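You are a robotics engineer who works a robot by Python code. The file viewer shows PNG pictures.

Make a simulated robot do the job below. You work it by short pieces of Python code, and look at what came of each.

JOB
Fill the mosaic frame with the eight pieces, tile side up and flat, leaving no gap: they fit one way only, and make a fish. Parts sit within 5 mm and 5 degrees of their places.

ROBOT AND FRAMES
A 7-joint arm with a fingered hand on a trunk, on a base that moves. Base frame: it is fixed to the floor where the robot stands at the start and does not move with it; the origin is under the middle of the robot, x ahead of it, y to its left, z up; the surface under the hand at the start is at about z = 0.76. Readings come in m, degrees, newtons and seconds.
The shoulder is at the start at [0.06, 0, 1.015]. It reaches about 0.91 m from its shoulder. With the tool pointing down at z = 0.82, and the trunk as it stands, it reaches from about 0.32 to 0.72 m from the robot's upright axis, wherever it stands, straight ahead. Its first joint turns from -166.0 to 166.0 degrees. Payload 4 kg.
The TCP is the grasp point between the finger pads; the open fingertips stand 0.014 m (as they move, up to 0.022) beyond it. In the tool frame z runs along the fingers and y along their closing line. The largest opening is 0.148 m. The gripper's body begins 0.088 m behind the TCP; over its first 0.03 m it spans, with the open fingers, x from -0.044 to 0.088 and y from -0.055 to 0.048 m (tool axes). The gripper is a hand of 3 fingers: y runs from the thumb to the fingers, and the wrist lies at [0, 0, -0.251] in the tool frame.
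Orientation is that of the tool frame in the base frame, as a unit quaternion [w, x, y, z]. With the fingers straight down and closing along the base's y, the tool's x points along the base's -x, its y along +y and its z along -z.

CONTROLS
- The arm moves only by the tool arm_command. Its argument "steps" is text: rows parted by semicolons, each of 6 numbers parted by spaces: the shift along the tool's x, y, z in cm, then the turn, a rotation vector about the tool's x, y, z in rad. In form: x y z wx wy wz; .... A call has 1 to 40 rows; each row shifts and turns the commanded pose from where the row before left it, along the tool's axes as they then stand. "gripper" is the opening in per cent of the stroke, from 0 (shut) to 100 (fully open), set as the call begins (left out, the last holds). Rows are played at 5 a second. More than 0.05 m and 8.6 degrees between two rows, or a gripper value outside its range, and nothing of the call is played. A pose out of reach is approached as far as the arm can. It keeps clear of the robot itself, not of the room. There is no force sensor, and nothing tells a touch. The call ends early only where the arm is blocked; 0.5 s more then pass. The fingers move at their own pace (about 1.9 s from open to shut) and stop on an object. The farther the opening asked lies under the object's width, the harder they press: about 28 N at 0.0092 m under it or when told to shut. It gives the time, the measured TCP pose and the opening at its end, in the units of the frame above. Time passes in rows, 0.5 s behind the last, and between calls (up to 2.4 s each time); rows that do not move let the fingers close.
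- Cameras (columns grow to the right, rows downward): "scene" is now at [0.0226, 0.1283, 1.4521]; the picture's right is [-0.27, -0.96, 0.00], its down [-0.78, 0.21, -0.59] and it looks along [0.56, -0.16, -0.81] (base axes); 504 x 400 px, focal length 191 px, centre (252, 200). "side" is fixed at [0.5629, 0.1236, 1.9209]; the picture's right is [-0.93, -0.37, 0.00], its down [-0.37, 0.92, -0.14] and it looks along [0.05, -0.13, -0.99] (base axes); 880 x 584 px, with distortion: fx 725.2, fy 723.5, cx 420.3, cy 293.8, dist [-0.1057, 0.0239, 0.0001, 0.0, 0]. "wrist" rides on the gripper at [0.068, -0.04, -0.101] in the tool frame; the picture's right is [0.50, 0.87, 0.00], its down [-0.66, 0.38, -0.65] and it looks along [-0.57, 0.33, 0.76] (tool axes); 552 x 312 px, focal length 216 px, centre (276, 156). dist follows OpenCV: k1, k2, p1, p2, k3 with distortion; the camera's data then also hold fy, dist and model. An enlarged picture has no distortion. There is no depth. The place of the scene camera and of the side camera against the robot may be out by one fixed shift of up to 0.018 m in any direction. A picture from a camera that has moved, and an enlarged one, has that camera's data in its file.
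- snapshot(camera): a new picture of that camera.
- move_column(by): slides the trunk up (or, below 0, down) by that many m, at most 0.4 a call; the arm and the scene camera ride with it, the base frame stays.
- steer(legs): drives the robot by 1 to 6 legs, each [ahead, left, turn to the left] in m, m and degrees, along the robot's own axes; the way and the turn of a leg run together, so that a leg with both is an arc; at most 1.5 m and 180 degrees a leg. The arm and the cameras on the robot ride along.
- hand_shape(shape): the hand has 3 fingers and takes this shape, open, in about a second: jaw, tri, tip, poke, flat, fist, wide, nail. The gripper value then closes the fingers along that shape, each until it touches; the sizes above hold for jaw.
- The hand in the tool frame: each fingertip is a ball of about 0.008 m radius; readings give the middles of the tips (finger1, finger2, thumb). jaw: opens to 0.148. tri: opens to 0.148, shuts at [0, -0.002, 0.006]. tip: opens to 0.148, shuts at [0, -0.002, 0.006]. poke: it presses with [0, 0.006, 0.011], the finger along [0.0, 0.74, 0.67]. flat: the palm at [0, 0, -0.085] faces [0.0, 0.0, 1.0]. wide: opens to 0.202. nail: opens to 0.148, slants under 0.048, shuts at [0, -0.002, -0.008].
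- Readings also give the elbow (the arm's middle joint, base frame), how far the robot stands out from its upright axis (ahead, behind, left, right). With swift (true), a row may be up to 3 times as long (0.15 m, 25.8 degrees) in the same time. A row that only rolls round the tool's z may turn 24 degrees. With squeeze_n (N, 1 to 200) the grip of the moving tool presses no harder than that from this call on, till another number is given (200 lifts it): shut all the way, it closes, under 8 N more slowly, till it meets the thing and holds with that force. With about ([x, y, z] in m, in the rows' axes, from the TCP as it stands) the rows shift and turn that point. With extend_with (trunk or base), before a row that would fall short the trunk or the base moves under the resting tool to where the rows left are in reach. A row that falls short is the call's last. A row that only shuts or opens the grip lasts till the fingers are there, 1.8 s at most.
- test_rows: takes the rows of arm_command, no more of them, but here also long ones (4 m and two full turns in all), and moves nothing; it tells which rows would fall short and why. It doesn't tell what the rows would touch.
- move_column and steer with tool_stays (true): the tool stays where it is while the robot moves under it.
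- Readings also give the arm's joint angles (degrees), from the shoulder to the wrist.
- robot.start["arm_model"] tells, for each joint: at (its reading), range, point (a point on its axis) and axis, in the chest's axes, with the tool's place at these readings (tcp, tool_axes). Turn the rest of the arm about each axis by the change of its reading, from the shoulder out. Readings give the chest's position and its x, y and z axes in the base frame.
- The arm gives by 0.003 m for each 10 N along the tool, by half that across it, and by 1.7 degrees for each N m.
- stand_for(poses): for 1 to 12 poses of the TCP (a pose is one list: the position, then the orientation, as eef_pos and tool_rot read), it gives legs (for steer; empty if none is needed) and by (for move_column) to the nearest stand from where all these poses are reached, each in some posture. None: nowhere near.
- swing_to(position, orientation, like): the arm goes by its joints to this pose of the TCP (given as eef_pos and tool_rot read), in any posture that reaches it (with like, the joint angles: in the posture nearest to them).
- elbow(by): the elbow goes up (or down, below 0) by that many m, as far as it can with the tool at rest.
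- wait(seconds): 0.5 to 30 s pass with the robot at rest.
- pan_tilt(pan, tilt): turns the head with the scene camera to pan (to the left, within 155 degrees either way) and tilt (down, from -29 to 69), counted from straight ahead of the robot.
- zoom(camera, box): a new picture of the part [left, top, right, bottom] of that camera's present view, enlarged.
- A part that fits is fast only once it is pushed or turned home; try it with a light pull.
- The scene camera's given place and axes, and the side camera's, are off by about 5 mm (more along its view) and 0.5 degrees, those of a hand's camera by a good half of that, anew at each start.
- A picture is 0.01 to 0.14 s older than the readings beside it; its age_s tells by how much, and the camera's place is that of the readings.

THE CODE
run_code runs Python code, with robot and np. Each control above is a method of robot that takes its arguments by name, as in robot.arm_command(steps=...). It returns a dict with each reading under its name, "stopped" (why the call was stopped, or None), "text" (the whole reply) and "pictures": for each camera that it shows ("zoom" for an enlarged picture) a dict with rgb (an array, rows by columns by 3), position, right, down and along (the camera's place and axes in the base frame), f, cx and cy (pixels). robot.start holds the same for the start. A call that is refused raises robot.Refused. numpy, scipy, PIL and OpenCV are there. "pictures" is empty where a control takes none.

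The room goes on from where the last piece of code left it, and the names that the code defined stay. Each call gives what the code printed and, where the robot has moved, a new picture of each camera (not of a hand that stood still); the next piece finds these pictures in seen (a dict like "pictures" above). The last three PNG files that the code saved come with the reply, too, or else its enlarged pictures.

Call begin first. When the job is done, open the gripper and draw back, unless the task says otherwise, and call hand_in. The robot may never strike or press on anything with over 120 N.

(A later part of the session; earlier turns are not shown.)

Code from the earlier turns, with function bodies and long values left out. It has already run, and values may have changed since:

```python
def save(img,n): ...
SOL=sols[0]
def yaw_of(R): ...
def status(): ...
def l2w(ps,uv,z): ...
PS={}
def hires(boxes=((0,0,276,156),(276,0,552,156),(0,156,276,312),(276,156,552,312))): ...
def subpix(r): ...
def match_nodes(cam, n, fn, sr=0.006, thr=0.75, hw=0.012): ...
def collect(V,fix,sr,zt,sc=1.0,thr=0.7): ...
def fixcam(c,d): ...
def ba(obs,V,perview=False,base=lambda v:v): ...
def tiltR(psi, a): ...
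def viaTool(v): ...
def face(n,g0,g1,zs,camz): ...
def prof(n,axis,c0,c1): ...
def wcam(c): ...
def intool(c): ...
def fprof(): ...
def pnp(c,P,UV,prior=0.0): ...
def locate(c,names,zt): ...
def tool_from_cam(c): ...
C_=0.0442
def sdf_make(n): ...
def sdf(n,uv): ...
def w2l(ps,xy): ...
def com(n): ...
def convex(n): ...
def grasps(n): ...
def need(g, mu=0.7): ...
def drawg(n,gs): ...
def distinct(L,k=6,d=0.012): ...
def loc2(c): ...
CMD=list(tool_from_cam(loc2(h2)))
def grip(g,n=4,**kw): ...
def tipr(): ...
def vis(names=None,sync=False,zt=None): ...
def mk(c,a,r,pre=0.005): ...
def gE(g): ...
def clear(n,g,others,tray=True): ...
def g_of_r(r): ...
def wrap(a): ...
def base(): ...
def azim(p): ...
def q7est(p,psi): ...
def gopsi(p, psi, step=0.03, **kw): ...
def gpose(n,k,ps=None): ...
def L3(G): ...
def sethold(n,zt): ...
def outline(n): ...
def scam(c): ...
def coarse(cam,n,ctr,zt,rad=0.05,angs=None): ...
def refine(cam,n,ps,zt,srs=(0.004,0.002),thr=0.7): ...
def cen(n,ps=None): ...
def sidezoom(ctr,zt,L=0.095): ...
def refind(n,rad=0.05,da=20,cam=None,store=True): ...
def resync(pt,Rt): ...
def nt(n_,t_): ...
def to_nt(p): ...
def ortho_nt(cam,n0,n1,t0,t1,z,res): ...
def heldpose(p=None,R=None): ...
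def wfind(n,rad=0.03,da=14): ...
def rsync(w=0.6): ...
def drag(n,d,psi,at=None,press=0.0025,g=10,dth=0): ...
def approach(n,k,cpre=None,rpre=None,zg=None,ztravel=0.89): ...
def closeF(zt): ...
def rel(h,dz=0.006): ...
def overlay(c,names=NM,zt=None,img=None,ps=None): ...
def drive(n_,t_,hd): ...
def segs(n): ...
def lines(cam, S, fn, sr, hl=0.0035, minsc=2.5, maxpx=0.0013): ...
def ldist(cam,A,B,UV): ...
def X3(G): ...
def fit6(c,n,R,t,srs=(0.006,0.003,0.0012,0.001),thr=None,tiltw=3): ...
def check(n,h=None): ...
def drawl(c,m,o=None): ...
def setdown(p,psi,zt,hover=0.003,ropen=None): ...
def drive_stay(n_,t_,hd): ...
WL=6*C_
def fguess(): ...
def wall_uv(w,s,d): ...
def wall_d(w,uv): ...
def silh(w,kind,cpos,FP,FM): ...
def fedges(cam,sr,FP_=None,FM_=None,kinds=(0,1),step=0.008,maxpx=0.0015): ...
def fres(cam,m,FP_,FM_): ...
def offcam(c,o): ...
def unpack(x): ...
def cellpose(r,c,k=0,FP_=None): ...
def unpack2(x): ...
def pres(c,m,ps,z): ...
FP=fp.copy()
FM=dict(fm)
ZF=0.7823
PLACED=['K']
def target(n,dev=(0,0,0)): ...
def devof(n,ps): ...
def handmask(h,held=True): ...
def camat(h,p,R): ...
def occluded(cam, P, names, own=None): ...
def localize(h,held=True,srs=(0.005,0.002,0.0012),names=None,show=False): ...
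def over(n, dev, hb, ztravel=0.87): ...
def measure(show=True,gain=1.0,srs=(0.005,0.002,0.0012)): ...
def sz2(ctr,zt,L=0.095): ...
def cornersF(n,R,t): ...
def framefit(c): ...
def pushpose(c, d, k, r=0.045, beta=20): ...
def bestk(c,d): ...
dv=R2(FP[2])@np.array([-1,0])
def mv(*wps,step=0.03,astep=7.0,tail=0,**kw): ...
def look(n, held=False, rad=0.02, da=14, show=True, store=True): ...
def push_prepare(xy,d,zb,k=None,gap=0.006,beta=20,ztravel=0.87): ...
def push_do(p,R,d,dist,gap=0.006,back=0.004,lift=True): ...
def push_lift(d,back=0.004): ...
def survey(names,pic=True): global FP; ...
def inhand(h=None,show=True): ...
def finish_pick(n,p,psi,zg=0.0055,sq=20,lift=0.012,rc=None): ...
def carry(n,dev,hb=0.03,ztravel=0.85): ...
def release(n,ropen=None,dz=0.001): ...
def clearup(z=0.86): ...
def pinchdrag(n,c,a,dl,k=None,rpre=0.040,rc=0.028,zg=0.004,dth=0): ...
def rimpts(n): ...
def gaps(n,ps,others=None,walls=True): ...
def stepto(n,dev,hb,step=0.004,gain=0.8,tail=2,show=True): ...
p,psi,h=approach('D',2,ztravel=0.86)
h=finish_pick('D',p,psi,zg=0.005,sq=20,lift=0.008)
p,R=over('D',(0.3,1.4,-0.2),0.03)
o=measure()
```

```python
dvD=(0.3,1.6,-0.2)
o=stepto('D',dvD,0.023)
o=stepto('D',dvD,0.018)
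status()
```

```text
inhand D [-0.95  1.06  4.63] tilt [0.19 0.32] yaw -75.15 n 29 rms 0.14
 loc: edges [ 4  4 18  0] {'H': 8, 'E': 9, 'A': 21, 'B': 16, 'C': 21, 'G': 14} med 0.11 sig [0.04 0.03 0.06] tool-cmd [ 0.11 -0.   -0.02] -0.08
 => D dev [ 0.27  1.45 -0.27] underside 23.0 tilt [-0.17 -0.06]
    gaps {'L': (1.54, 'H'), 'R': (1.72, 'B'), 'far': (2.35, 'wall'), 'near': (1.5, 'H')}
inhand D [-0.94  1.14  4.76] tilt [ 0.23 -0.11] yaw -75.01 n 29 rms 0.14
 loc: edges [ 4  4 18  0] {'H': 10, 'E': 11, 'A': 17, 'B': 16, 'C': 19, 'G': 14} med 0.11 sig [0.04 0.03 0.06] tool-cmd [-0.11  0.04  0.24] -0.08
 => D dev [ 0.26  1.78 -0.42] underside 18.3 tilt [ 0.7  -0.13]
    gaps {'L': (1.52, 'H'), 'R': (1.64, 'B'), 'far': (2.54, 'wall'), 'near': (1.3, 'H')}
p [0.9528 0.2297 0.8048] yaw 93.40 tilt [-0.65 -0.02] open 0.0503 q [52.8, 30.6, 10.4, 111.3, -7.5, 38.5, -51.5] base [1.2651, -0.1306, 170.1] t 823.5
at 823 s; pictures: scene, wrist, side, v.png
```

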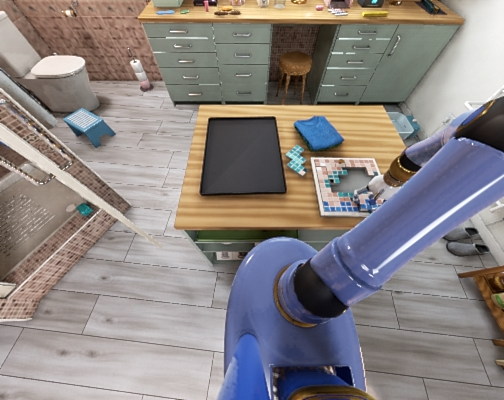

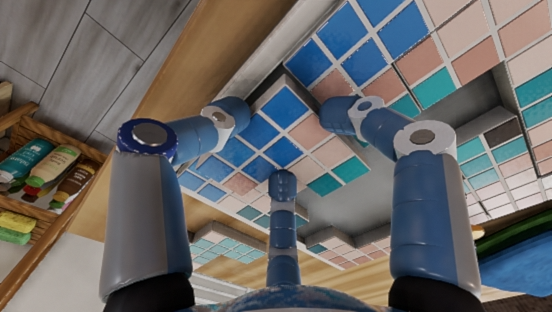

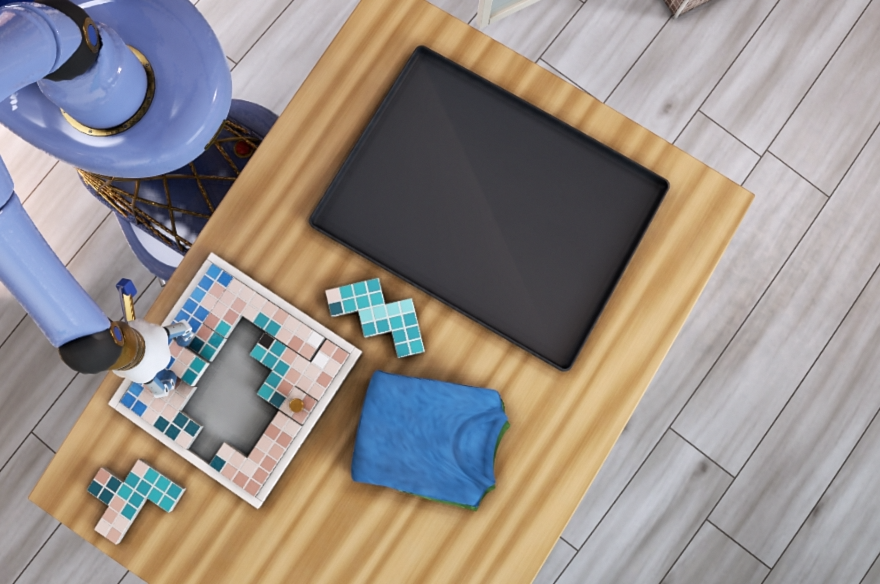

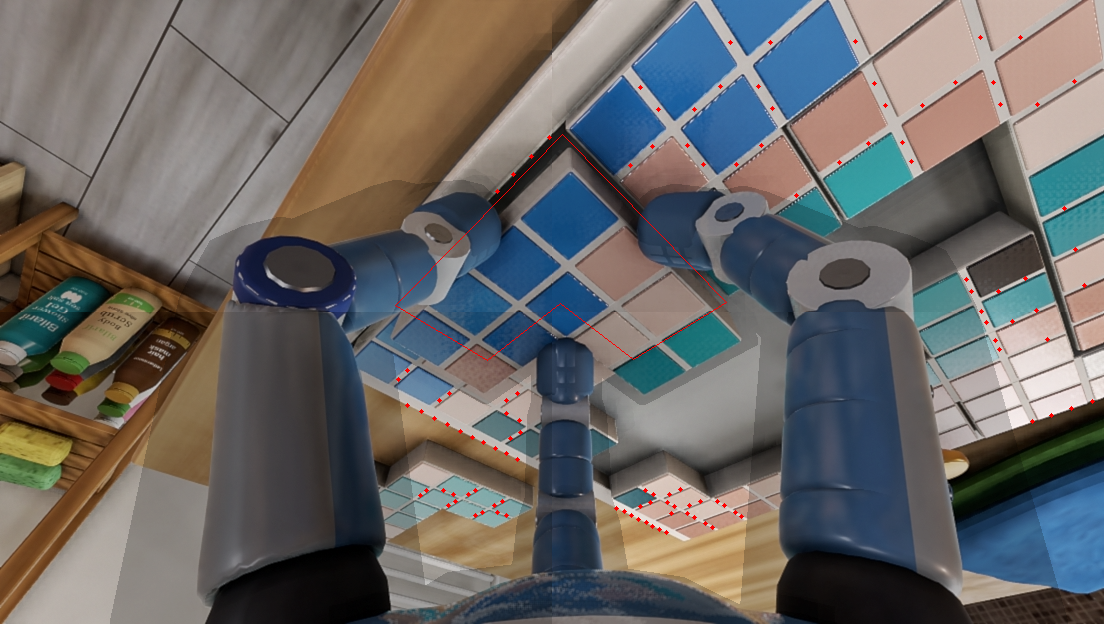

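```python
o=stepto('D',dvD,0.0145,step=0.003)
o=stepto('D',dvD,0.012,step=0.003)
print(tipr()); status()
```

```text
inhand D [-0.94  1.18  4.66] tilt [0.22 0.17] yaw -75.01 n 29 rms 0.14
 loc: edges [ 4  0 18  0] {'H': 13, 'E': 13, 'A': 14, 'B': 19, 'C': 19, 'G': 13} med 0.12 sig [0.04 0.03 0.05] tool-cmd [0.04 0.14 0.02] -0.23
 => D dev [ 0.12  1.6  -0.43] underside 14.6 tilt [-0.09 -0.03]
    gaps {'L': (1.42, 'H'), 'R': (1.77, 'B'), 'far': (2.36, 'wall'), 'near': (1.48, 'H')}
inhand D [-0.95  1.18  4.66] tilt [0.22 0.18] yaw -75.01 n 29 rms 0.13
 loc: edges [ 0  0 17  0] {'H': 13, 'E': 16, 'A': 13, 'B': 19, 'C': 18, 'G': 14} med 0.12 sig [0.05 0.03 0.05] tool-cmd [-0.01  0.16  0.03] -0.23
 => D dev [ 0.1   1.6  -0.43] underside 12.0 tilt [-0.09 -0.03]
    gaps {'L': (1.4, 'H'), 'R': (1.79, 'B'), 'far': (2.36, 'wall'), 'near': (1.49, 'H')}
(array([31. , 32.5, 31.4]), array([4.9, 5.2, 5.1]))
p [0.9529 0.2303 0.7988] yaw 93.40 tilt [-0.15 -0.33] open 0.0506 q [52.2, 31.5, 9.9, 111.1, -8.0, 38.2, -51.0] base [1.2651, -0.1306, 170.1] t 825.1
at 825 s; pictures: scene, wrist, side, v.png
```

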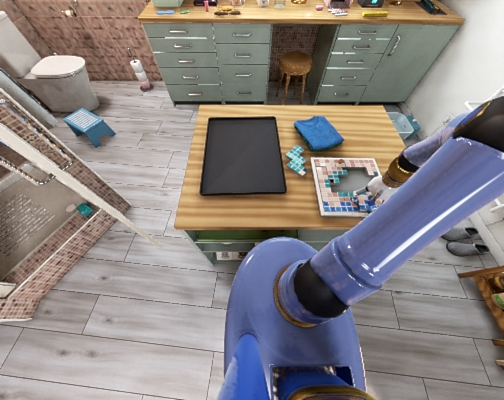

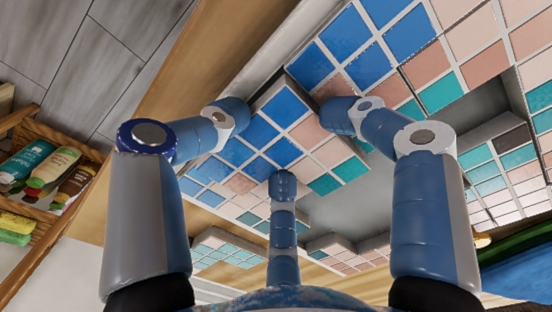

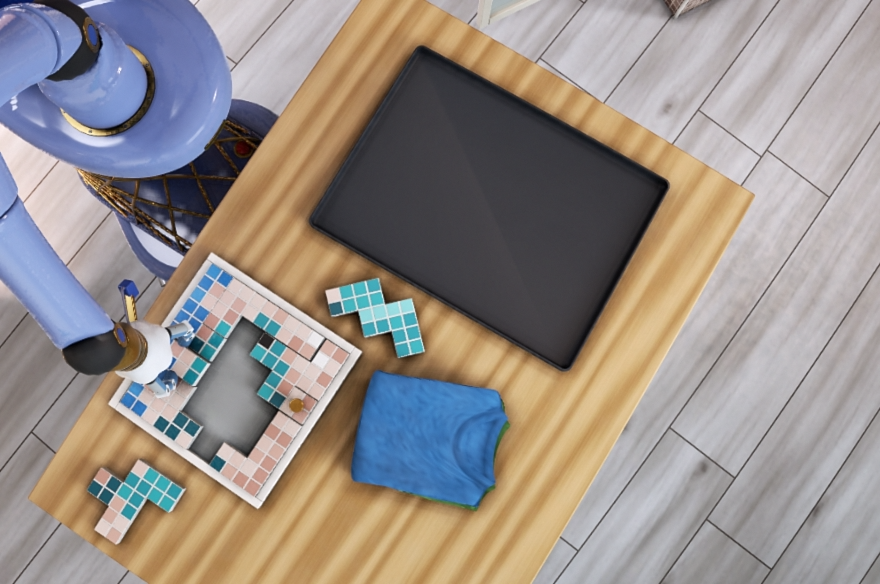

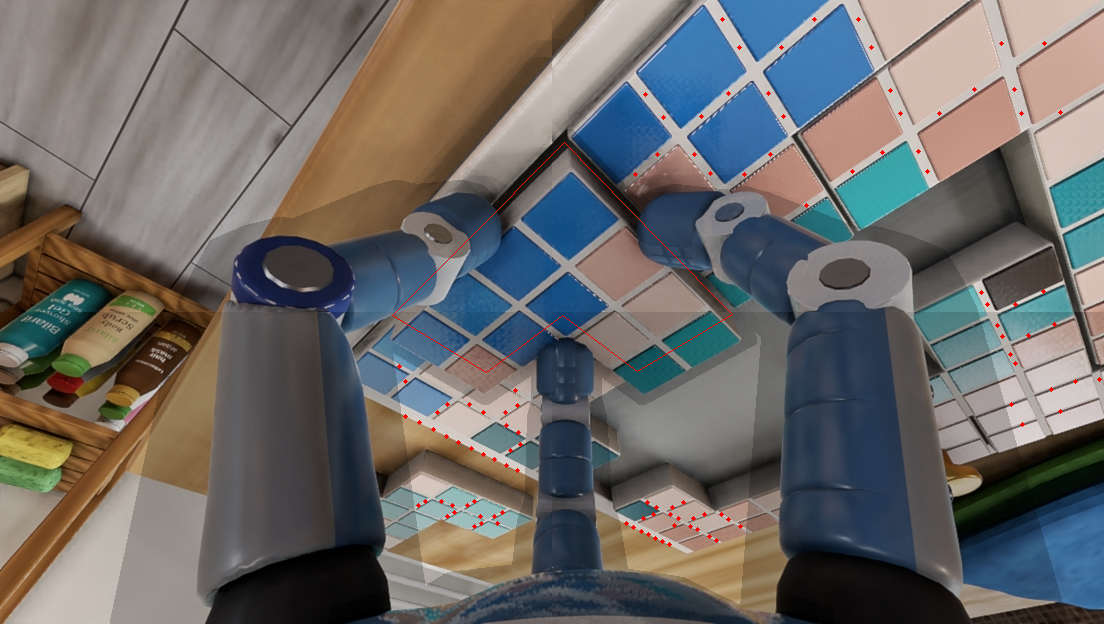

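```python
ps,hb_,tl=release('D',0.036,dz=0.012)
status()
```

```text
(array([36.4, 35.8, 35.7]), array([6.5, 6.6, 5.6]))
released: grip centre [-1.75  1.16 16.93] tilt [0.24 0.14] yaw -74.58 30 0.16
 loc: edges [ 0  0 18  0] {'H': 18, 'E': 7, 'A': 14, 'B': 18, 'C': 19, 'G': 13} med 0.10 sig [0.04 0.03 0.05] tool-cmd [0.03 0.03 0.39] -0.04
 released D [-0.72  1.68 -0.85] height 0.2 [-0.02 -0.06]
p [0.9529 0.2303 0.7992] yaw 93.40 tilt [-0.07 -0.25] open 0.0582 q [52.2, 31.5, 9.9, 111.1, -8.0, 38.2, -51.0] base [1.2651, -0.1306, 170.1] t 826.7
at 827 s; pictures: scene, wrist, side, v.png
```

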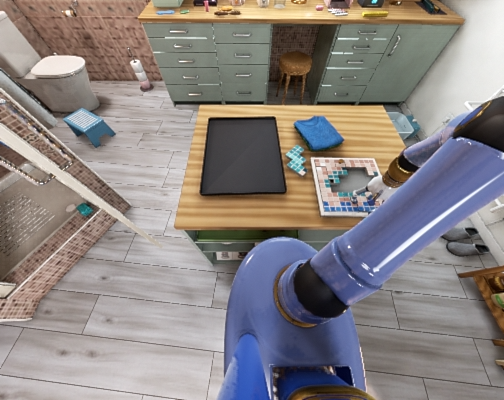

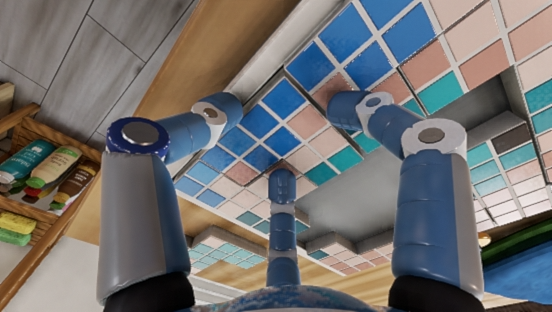

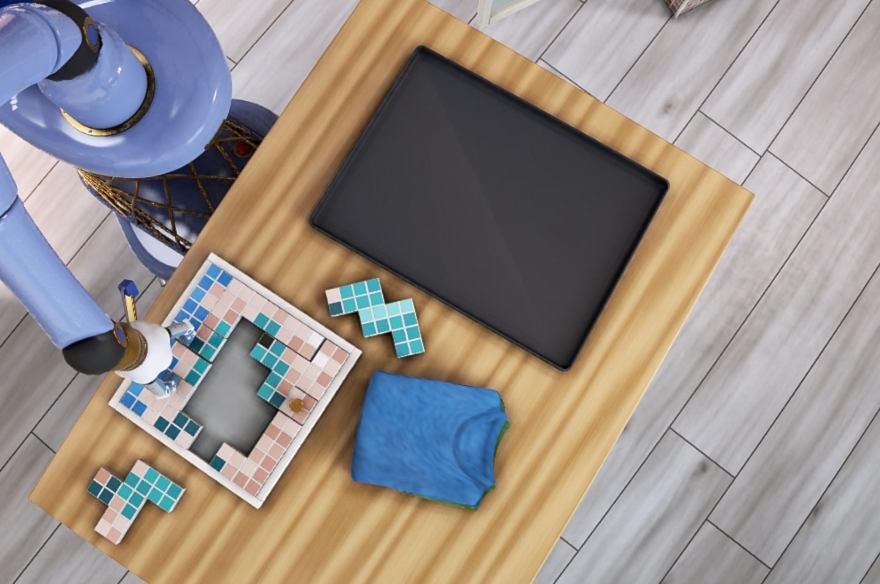

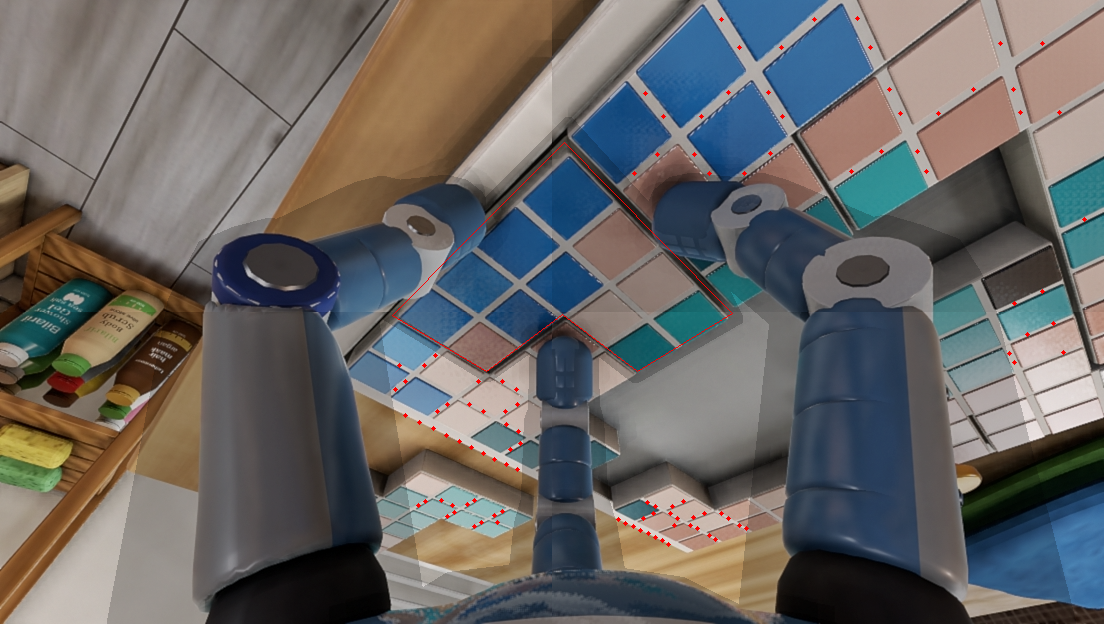

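```python
clearup(); PLACED.append('D')
gopsi(np.r_[nt(0.85,0.0),0.88],90); rsync()
survey(['H','E','A','B','C','D'])
for n in 'DHEABC': print(n,gaps(n,PS[n]))
print(C_,WL,FM)
```

```text
frame moved [-0.13 -0.07] -0.008 136
H dev [-0.53  1.62 -0.43] | free fit z 782.6 tilt [-0.1 -0.1] 36
E dev [0.24 0.83 0.04] | free fit z 783.2 tilt [ 0.4 -0.1] 46
A dev [ 0.7  -2.16 -0.02] | free fit z 784.1 tilt [0.2 0.4] 44
B dev [ 0.96 -1.2  -0.01] | free fit z 782.9 tilt [-0.4  0.2] 44
C dev [-1.    0.53 -0.13] | free fit z 783.9 tilt [-0.3  0.4] 40
D dev [-0.85  1.7  -0.89] | free fit z 780.9 tilt [ 0.1 -0.2] 28
D {'L': (0.11, 'H'), 'R': (2.46, 'B'), 'far': (2.06, 'wall'), 'near': (0.7, 'H')}
H {'L': (0.12, 'wall'), 'R': (0.26, 'D'), 'far': (0.78, 'D'), 'near': (44.11, 'C')}
E {'L': (1.25, 'K'), 'R': (0.85, 'wall'), 'far': (4.03, 'A'), 'near': (0.29, 'wall')}
A {'L': (0.33, 'B'), 'R': (0.42, 'wall'), 'far': (0.08, 'B'), 'near': (3.98, 'E')}
B {'L': (2.33, 'D'), 'R': (0.18, 'wall'), 'far': (-0.07, 'wall'), 'near': (0.18, 'A')}
C {'L': (0.07, 'wall'), 'R': (2.13, 'K'), 'far': (44.1, 'H'), 'near': (0.43, 'wall')}
0.0442 0.2652 {'a': np.float64(0.0005885201039425621), 'b': np.float64(0.014129416023422551), 'zr': np.float64(0.776963702570072), 'zf': np.float64(0.7672091195836255), 'zt': np.float64(0.7655298178577776), 'rho': 0.001}
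at 831 s; pictures: scene, wrist, side, o.png
```

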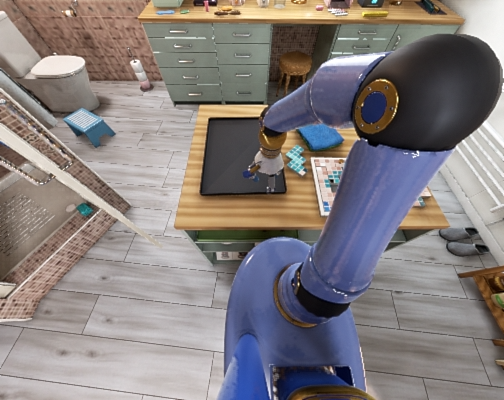

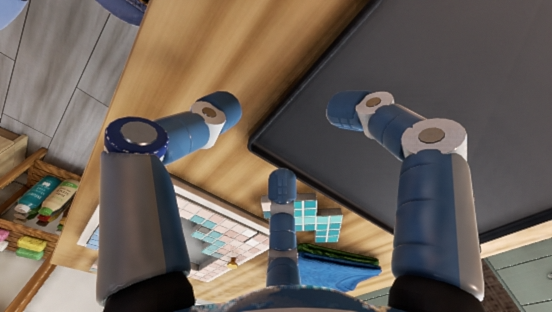

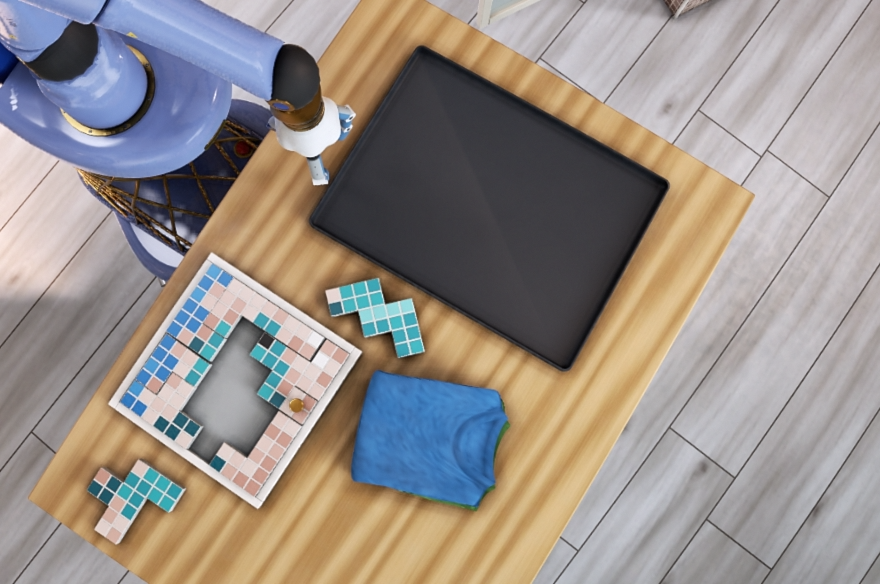

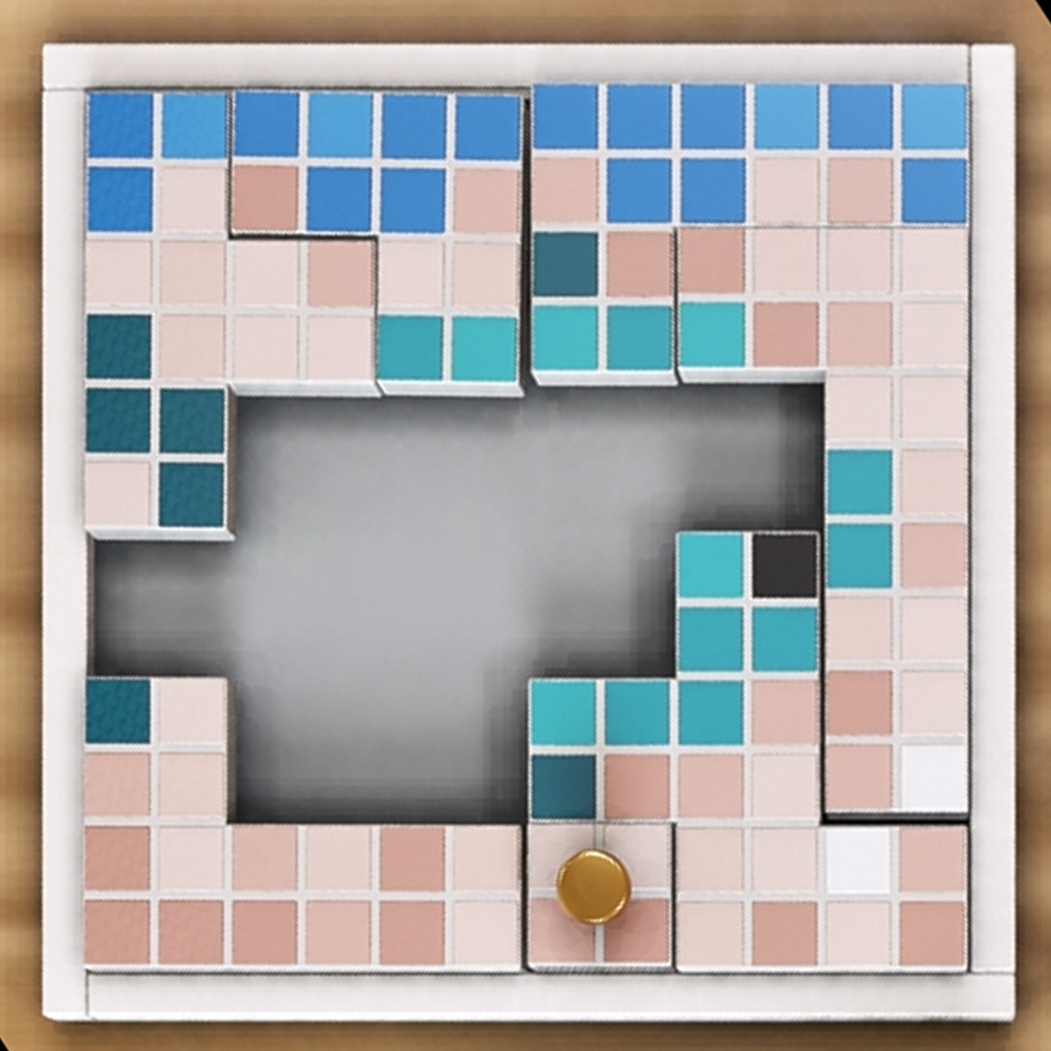

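```python
xy=l2w(PS['D'],np.array([1.3*C_,2*C_-0.00055]),0)[:2]
print(w2l(FP,xy)/C_)
PP=push_prepare(xy,-dv,ZF-0.011,gap=0.006,beta=16)
status()
h=hires(); pl,Rl=localize(h,held=False,show=True)
```

```text
[2.26271633 2.02805993]
finger 0 psi 19
(array([45.4, 45.1, 46.4]), array([5.3, 4.9, 4.1]))
p [0.9241 0.2426 0.8211] yaw 20.21 tilt [15.51 -3.25] open 0.0757 q [34.7, 40.5, -3.2, 90.5, -8.1, 62.4, 27.9] base [1.265, -0.1306, 170.1] t 836.5
 loc: edges [19  0 15  0] {'H': 24, 'B': 23, 'D': 30, 'G': 4} med 0.12 sig [0.05 0.04 0.06] tool-cmd [-1.1  -0.19  0.14] 0.35
at 837 s; pictures: scene, wrist, side, v.png
```

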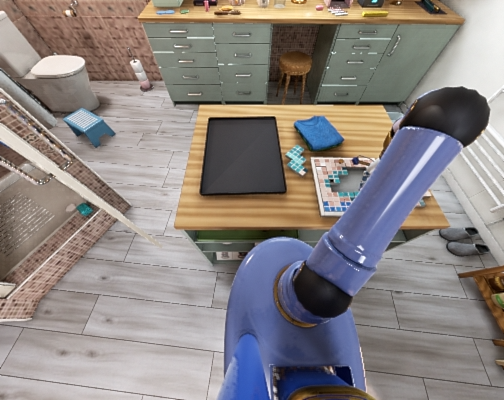

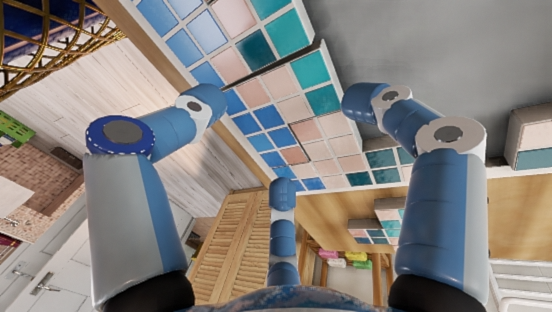

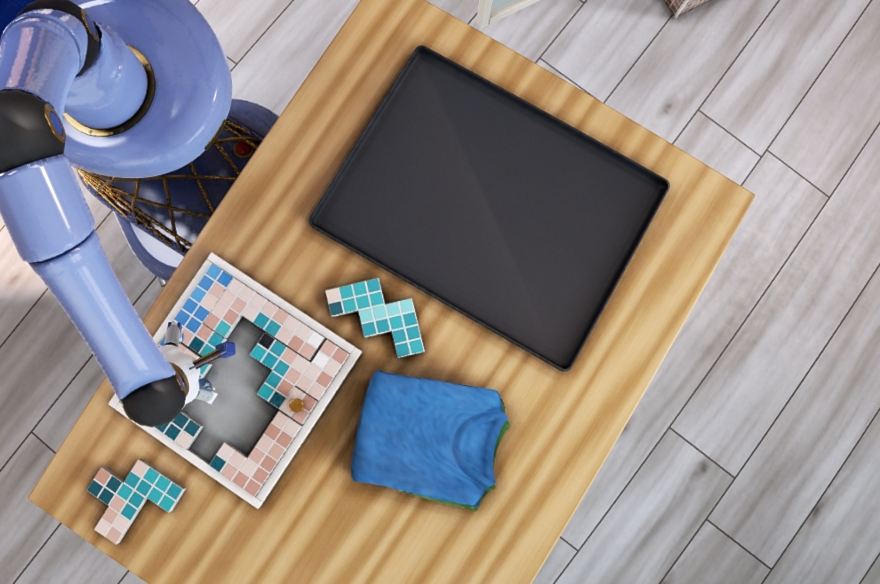

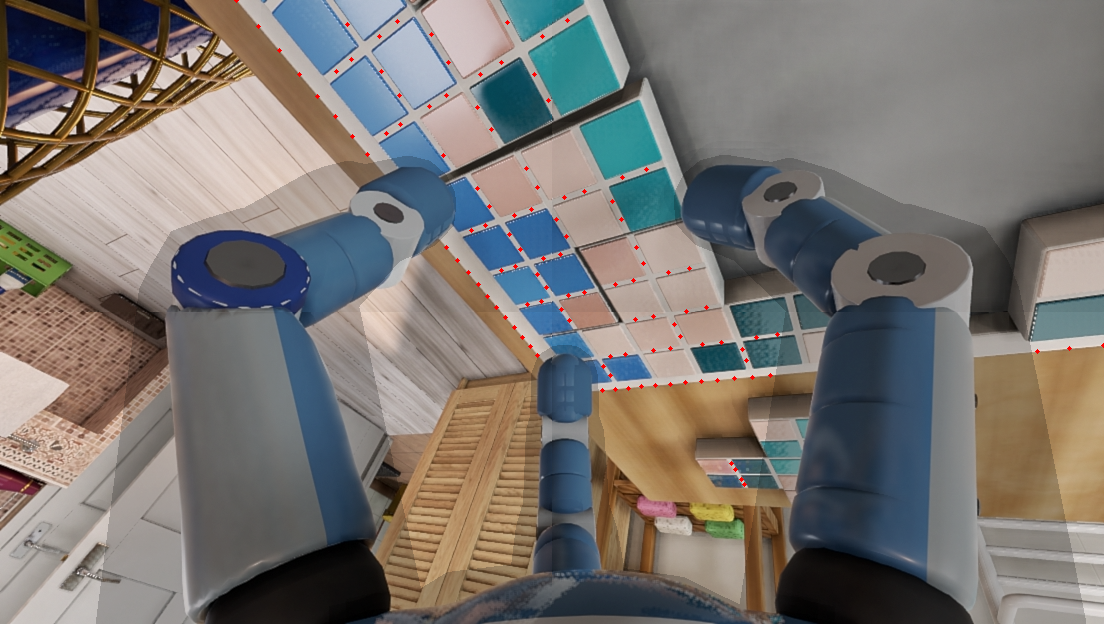

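```python
CMD[0]=pl.copy()
push_do(*PP,0.002,gap=0.006,lift=False)
look('D',rad=0.006,da=4); print(devof('D',PS['D']).round(2)); look('H',rad=0.006,da=4); print(devof('H',PS['H']).round(2))
```

```text
down [0.6 0.4 0.2]
end [-0.8 -0.7  0.5] (array([46.5, 45.1, 46.4]), array([5.9, 4.9, 4.1]))
 loc: edges [17  0 12  0] {'H': 21, 'B': 21, 'G': 2} med 0.12 sig [0.05 0.03 0.06] tool-cmd [-0.55 -0.39 -0.63] 0.38
D dev [-0.52 -0.88 -0.07] z 782.9 tilt [-0.14  0.3 ] 29
[-0.52 -0.88 -0.07]
 loc: edges [17  0 12  0] {'B': 22, 'D': 28, 'G': 2} med 0.33 sig [0.09 0.04 0.09] tool-cmd [ 0.02 -0.09 -0.25] 0.46
H dev [-4.58 -0.38 -0.48] z 779.1 tilt [-0.61 -1.86] 21
[-4.58 -0.38 -0.48]
at 839 s; pictures: scene, wrist, side, v.png
```

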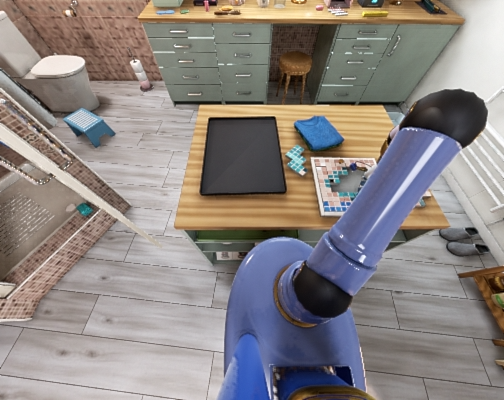

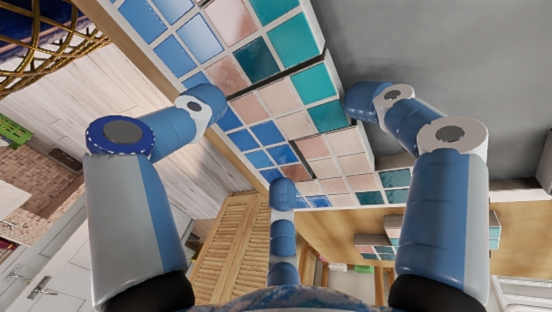

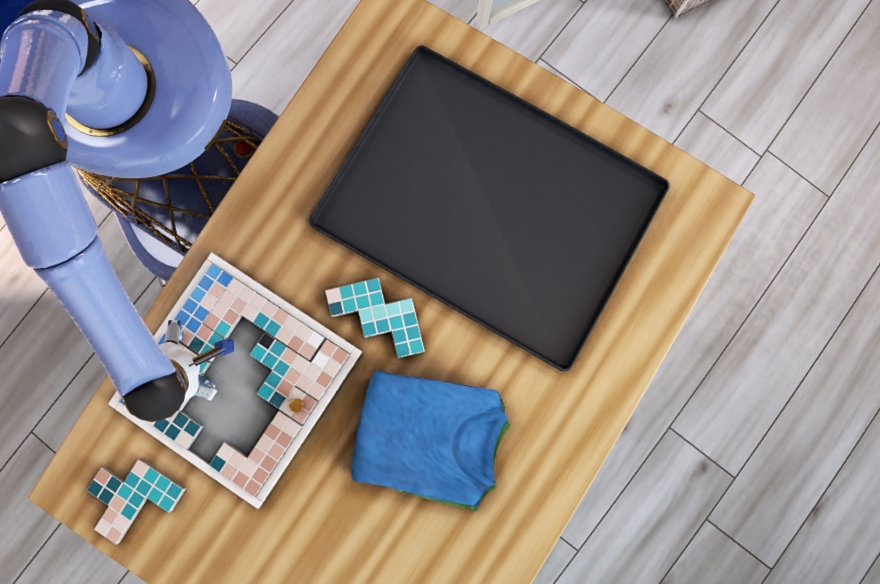

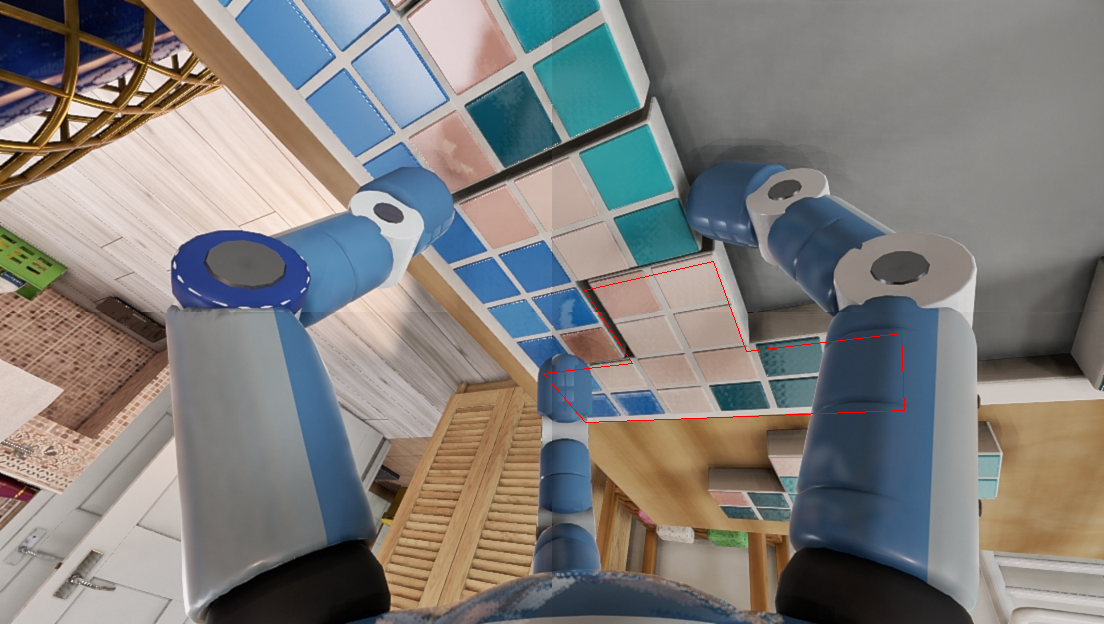

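```python
PS['H']=target('H',(-0.53,1.62,-0.43))
push_lift(-dv)
gopsi(np.r_[nt(0.85,0.1),0.88],40); rsync()
survey(['H','E','A','B','C','D'])
for n in 'DH': print(n,gaps(n,PS[n]))
```

```text
frame moved [-0.12 -0.07] -0.008 136
H dev [-0.51  1.64 -0.43] | free fit z 782.5 tilt [-0.1 -0.1] 36
E dev [0.24 0.83 0.04] | free fit z 783.2 tilt [ 0.4 -0.1] 46
A dev [ 0.7  -2.16 -0.02] | free fit z 784.1 tilt [0.2 0.4] 44
B dev [ 0.96 -1.2  -0.01] | free fit z 782.9 tilt [-0.4  0.2] 44
C dev [-1.    0.53 -0.13] | free fit z 783.8 tilt [-0.3  0.4] 40
D dev [-0.9  -1.24  0.  ] | free fit z 780.8 tilt [ 0.1 -0.2] 28
D {'L': (0.21, 'H'), 'R': (3.06, 'B'), 'far': (-0.1, 'wall'), 'near': (4.02, 'H')}
H {'L': (0.13, 'wall'), 'R': (0.22, 'D'), 'far': (2.53, 'wall'), 'near': (44.09, 'C')}
at 843 s; pictures: scene, wrist, side, o.png
```

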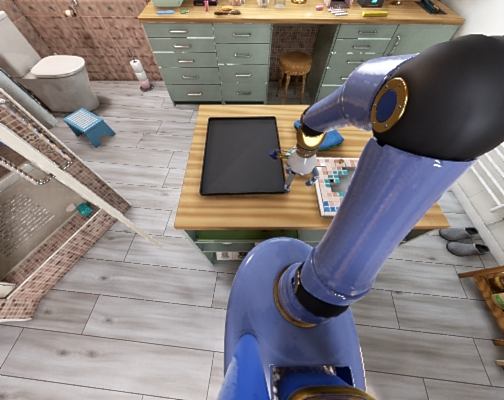

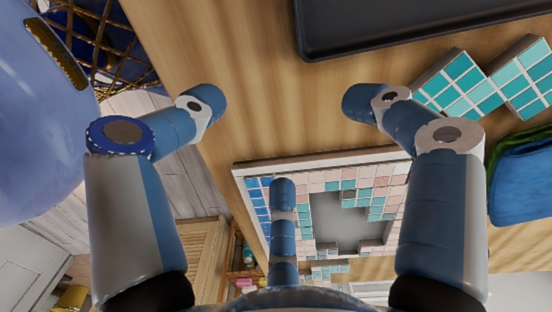

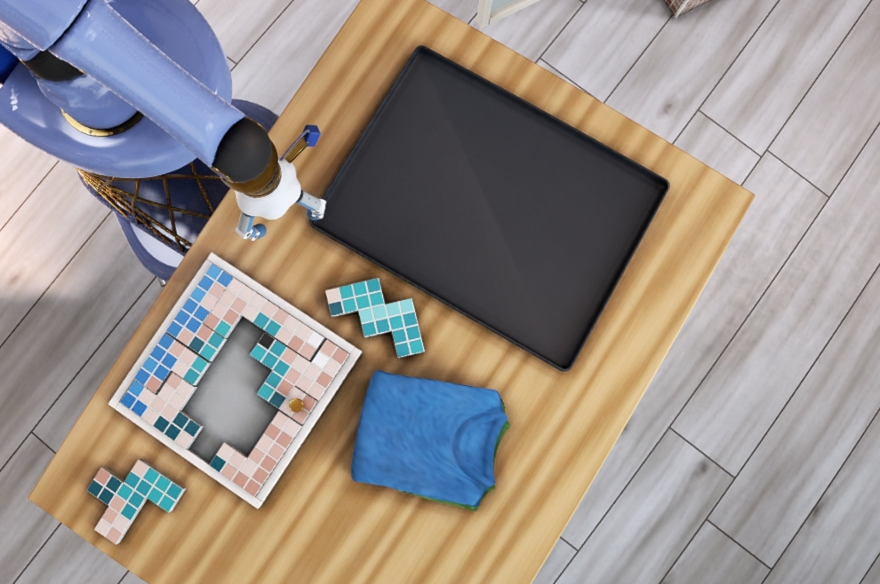

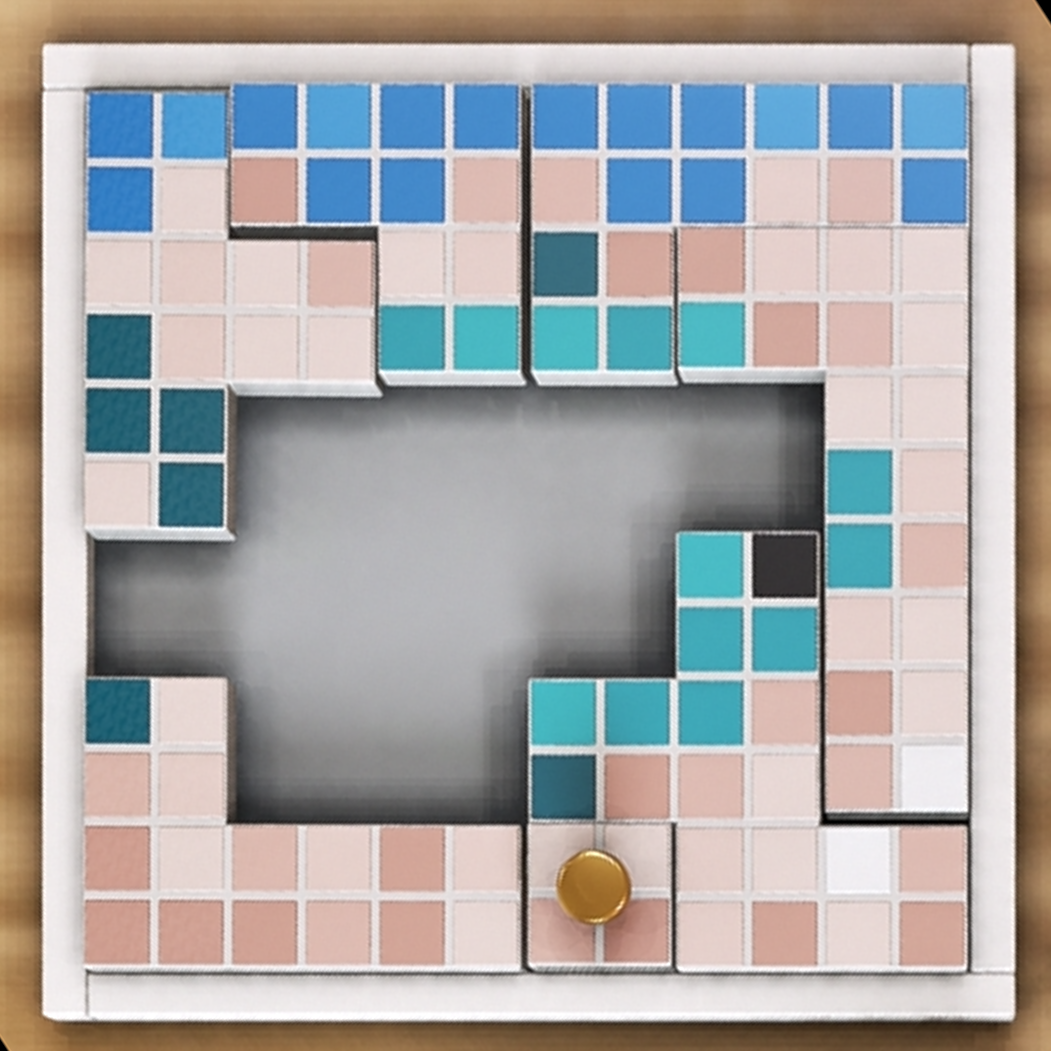

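```python
k,s=SOL['H']; print(k,s)
xy=l2w(FP,np.array([0.65*C_,3*C_-0.00055+0.00164]),0)[:2]
PP=push_prepare(xy,-dv,ZF-0.010,gap=0.005,beta=16)
status()
h=hires(); pl,Rl=localize(h,held=False,show=True)
```

```text
1 [(2, 0), (1, 0), (0, 0), (1, 1)]
finger 0 psi 19
(array([44.8, 45.1, 46.4]), array([5.5, 4.9, 4.1]))
p [0.8968 0.3202 0.8207] yaw 19.93 tilt [15.46 -3.06] open 0.0754 q [36.6, 53.0, -6.5, 66.4, -5.2, 73.1, 21.9] base [1.265, -0.1306, 170.1] t 848.0
 loc: edges [10  0 22  0] {'H': 37, 'C': 9, 'D': 17, 'G': 27} med 0.12 sig [0.05 0.04 0.03] tool-cmd [ 0.16 -0.26 -0.74] 0.09
at 848 s; pictures: scene, wrist, side, v.png
```

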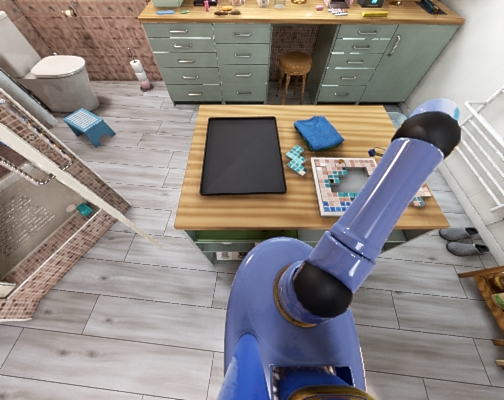

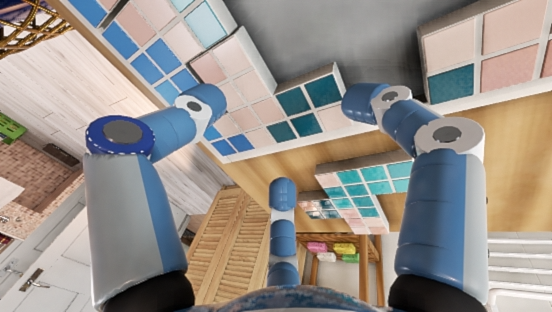

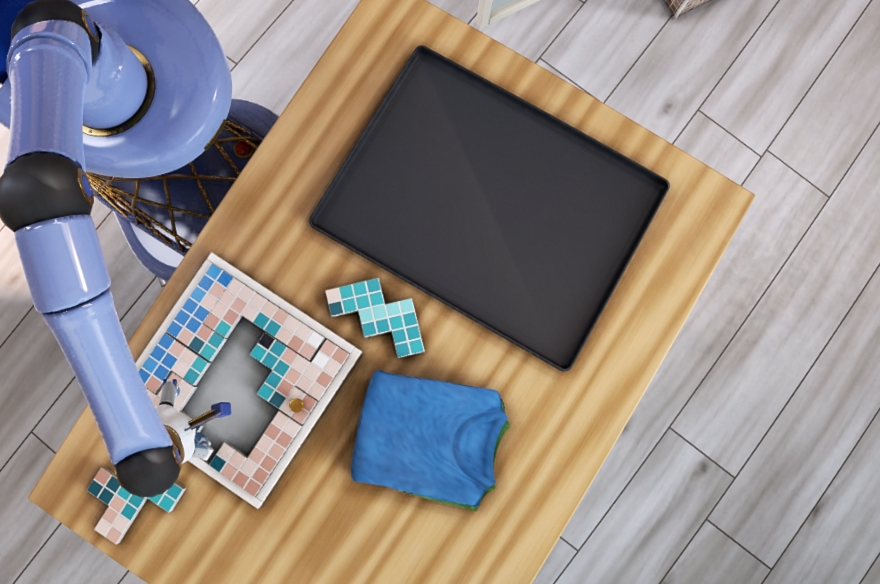

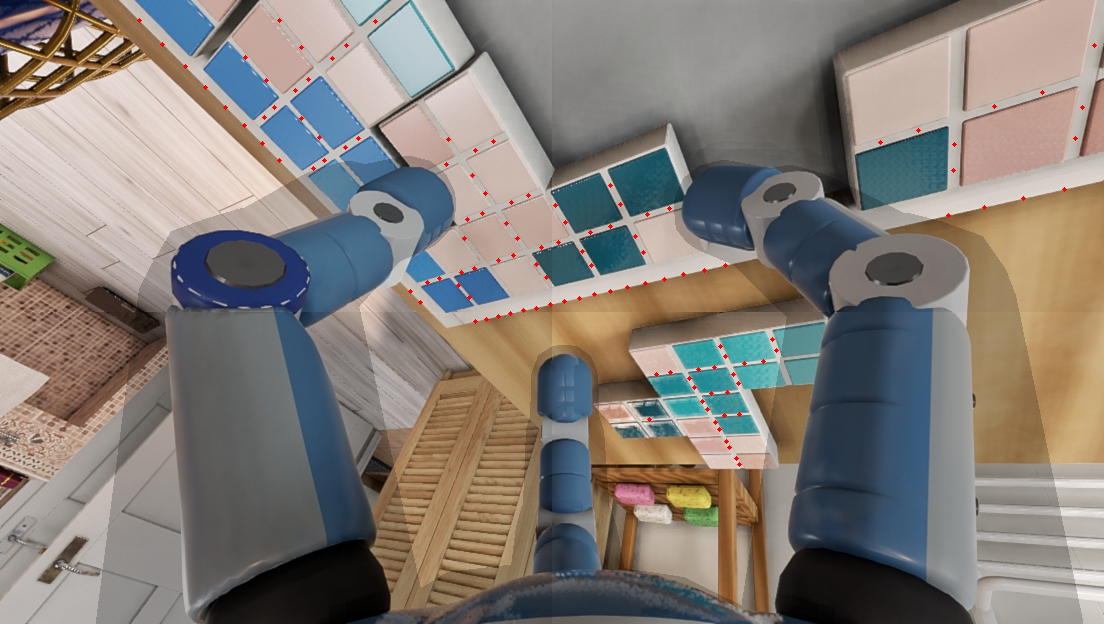

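```python
CMD[0]=pl.copy()
push_do(*PP,0.002,gap=0.005,lift=True)
gopsi(np.r_[nt(0.85,0.1),0.88],40); rsync()
survey(['H','E','A','B','C','D'])
for n in 'DH': print(n,gaps(n,PS[n]))
for dev in [(-1,0,0),(-1,-0.3,0),(30,-0.3,0)]: print(dev,gaps('G',target('G',dev)))
for dev in [(0,-0.5,0)]: print(dev,gaps('F',target('F',dev)))
```

```text
down [ 0.4 -0.6  0.9]
end [-0.9  0.3  1.3] (array([46.2, 45.1, 46.4]), array([6.2, 4.9, 4.1]))
frame moved [-0.12 -0.07] -0.008 136
H dev [-0.51 -1.03 -0.41] | free fit z 782.6 tilt [-0.1 -0.1] 36
E dev [0.24 0.83 0.04] | free fit z 783.2 tilt [ 0.4 -0.1] 46
A dev [ 0.69 -2.16 -0.02] | free fit z 784.2 tilt [0.2 0.4] 44
B dev [ 0.96 -1.2  -0.01] | free fit z 782.9 tilt [-0.4  0.2] 44
C dev [-1.    0.52 -0.13] | free fit z 783.8 tilt [-0.3  0.4] 40
D dev [-0.92 -1.25 -0.  ] | free fit z 780.7 tilt [ 0.  -0.2] 28
D {'L': (0.23, 'H'), 'R': (3.07, 'B'), 'far': (-0.11, 'wall'), 'near': (0.73, 'H')}
H {'L': (0.16, 'wall'), 'R': (0.28, 'D'), 'far': (-0.12, 'wall'), 'near': (46.76, 'C')}
(-1, 0, 0) {'L': (0.14, 'wall'), 'R': (46.37, 'E'), 'far': (0.98, 'H'), 'near': (1.27, 'C')}
(-1, -0.3, 0) {'L': (0.14, 'wall'), 'R': (46.37, 'K'), 'far': (0.98, 'H'), 'near': (1.27, 'C')}
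(30, -0.3, 0) {'L': (31.14, 'wall'), 'R': (15.41, 'K'), 'far': (1.51, 'H'), 'near': (1.87, 'C')}
(0, -0.5, 0) {'L': (45.1, 'C'), 'R': (1.33, 'E'), 'far': (1.7, 'B'), 'near': (1.62, 'E')}
at 855 s; pictures: scene, wrist, side, o.png
```

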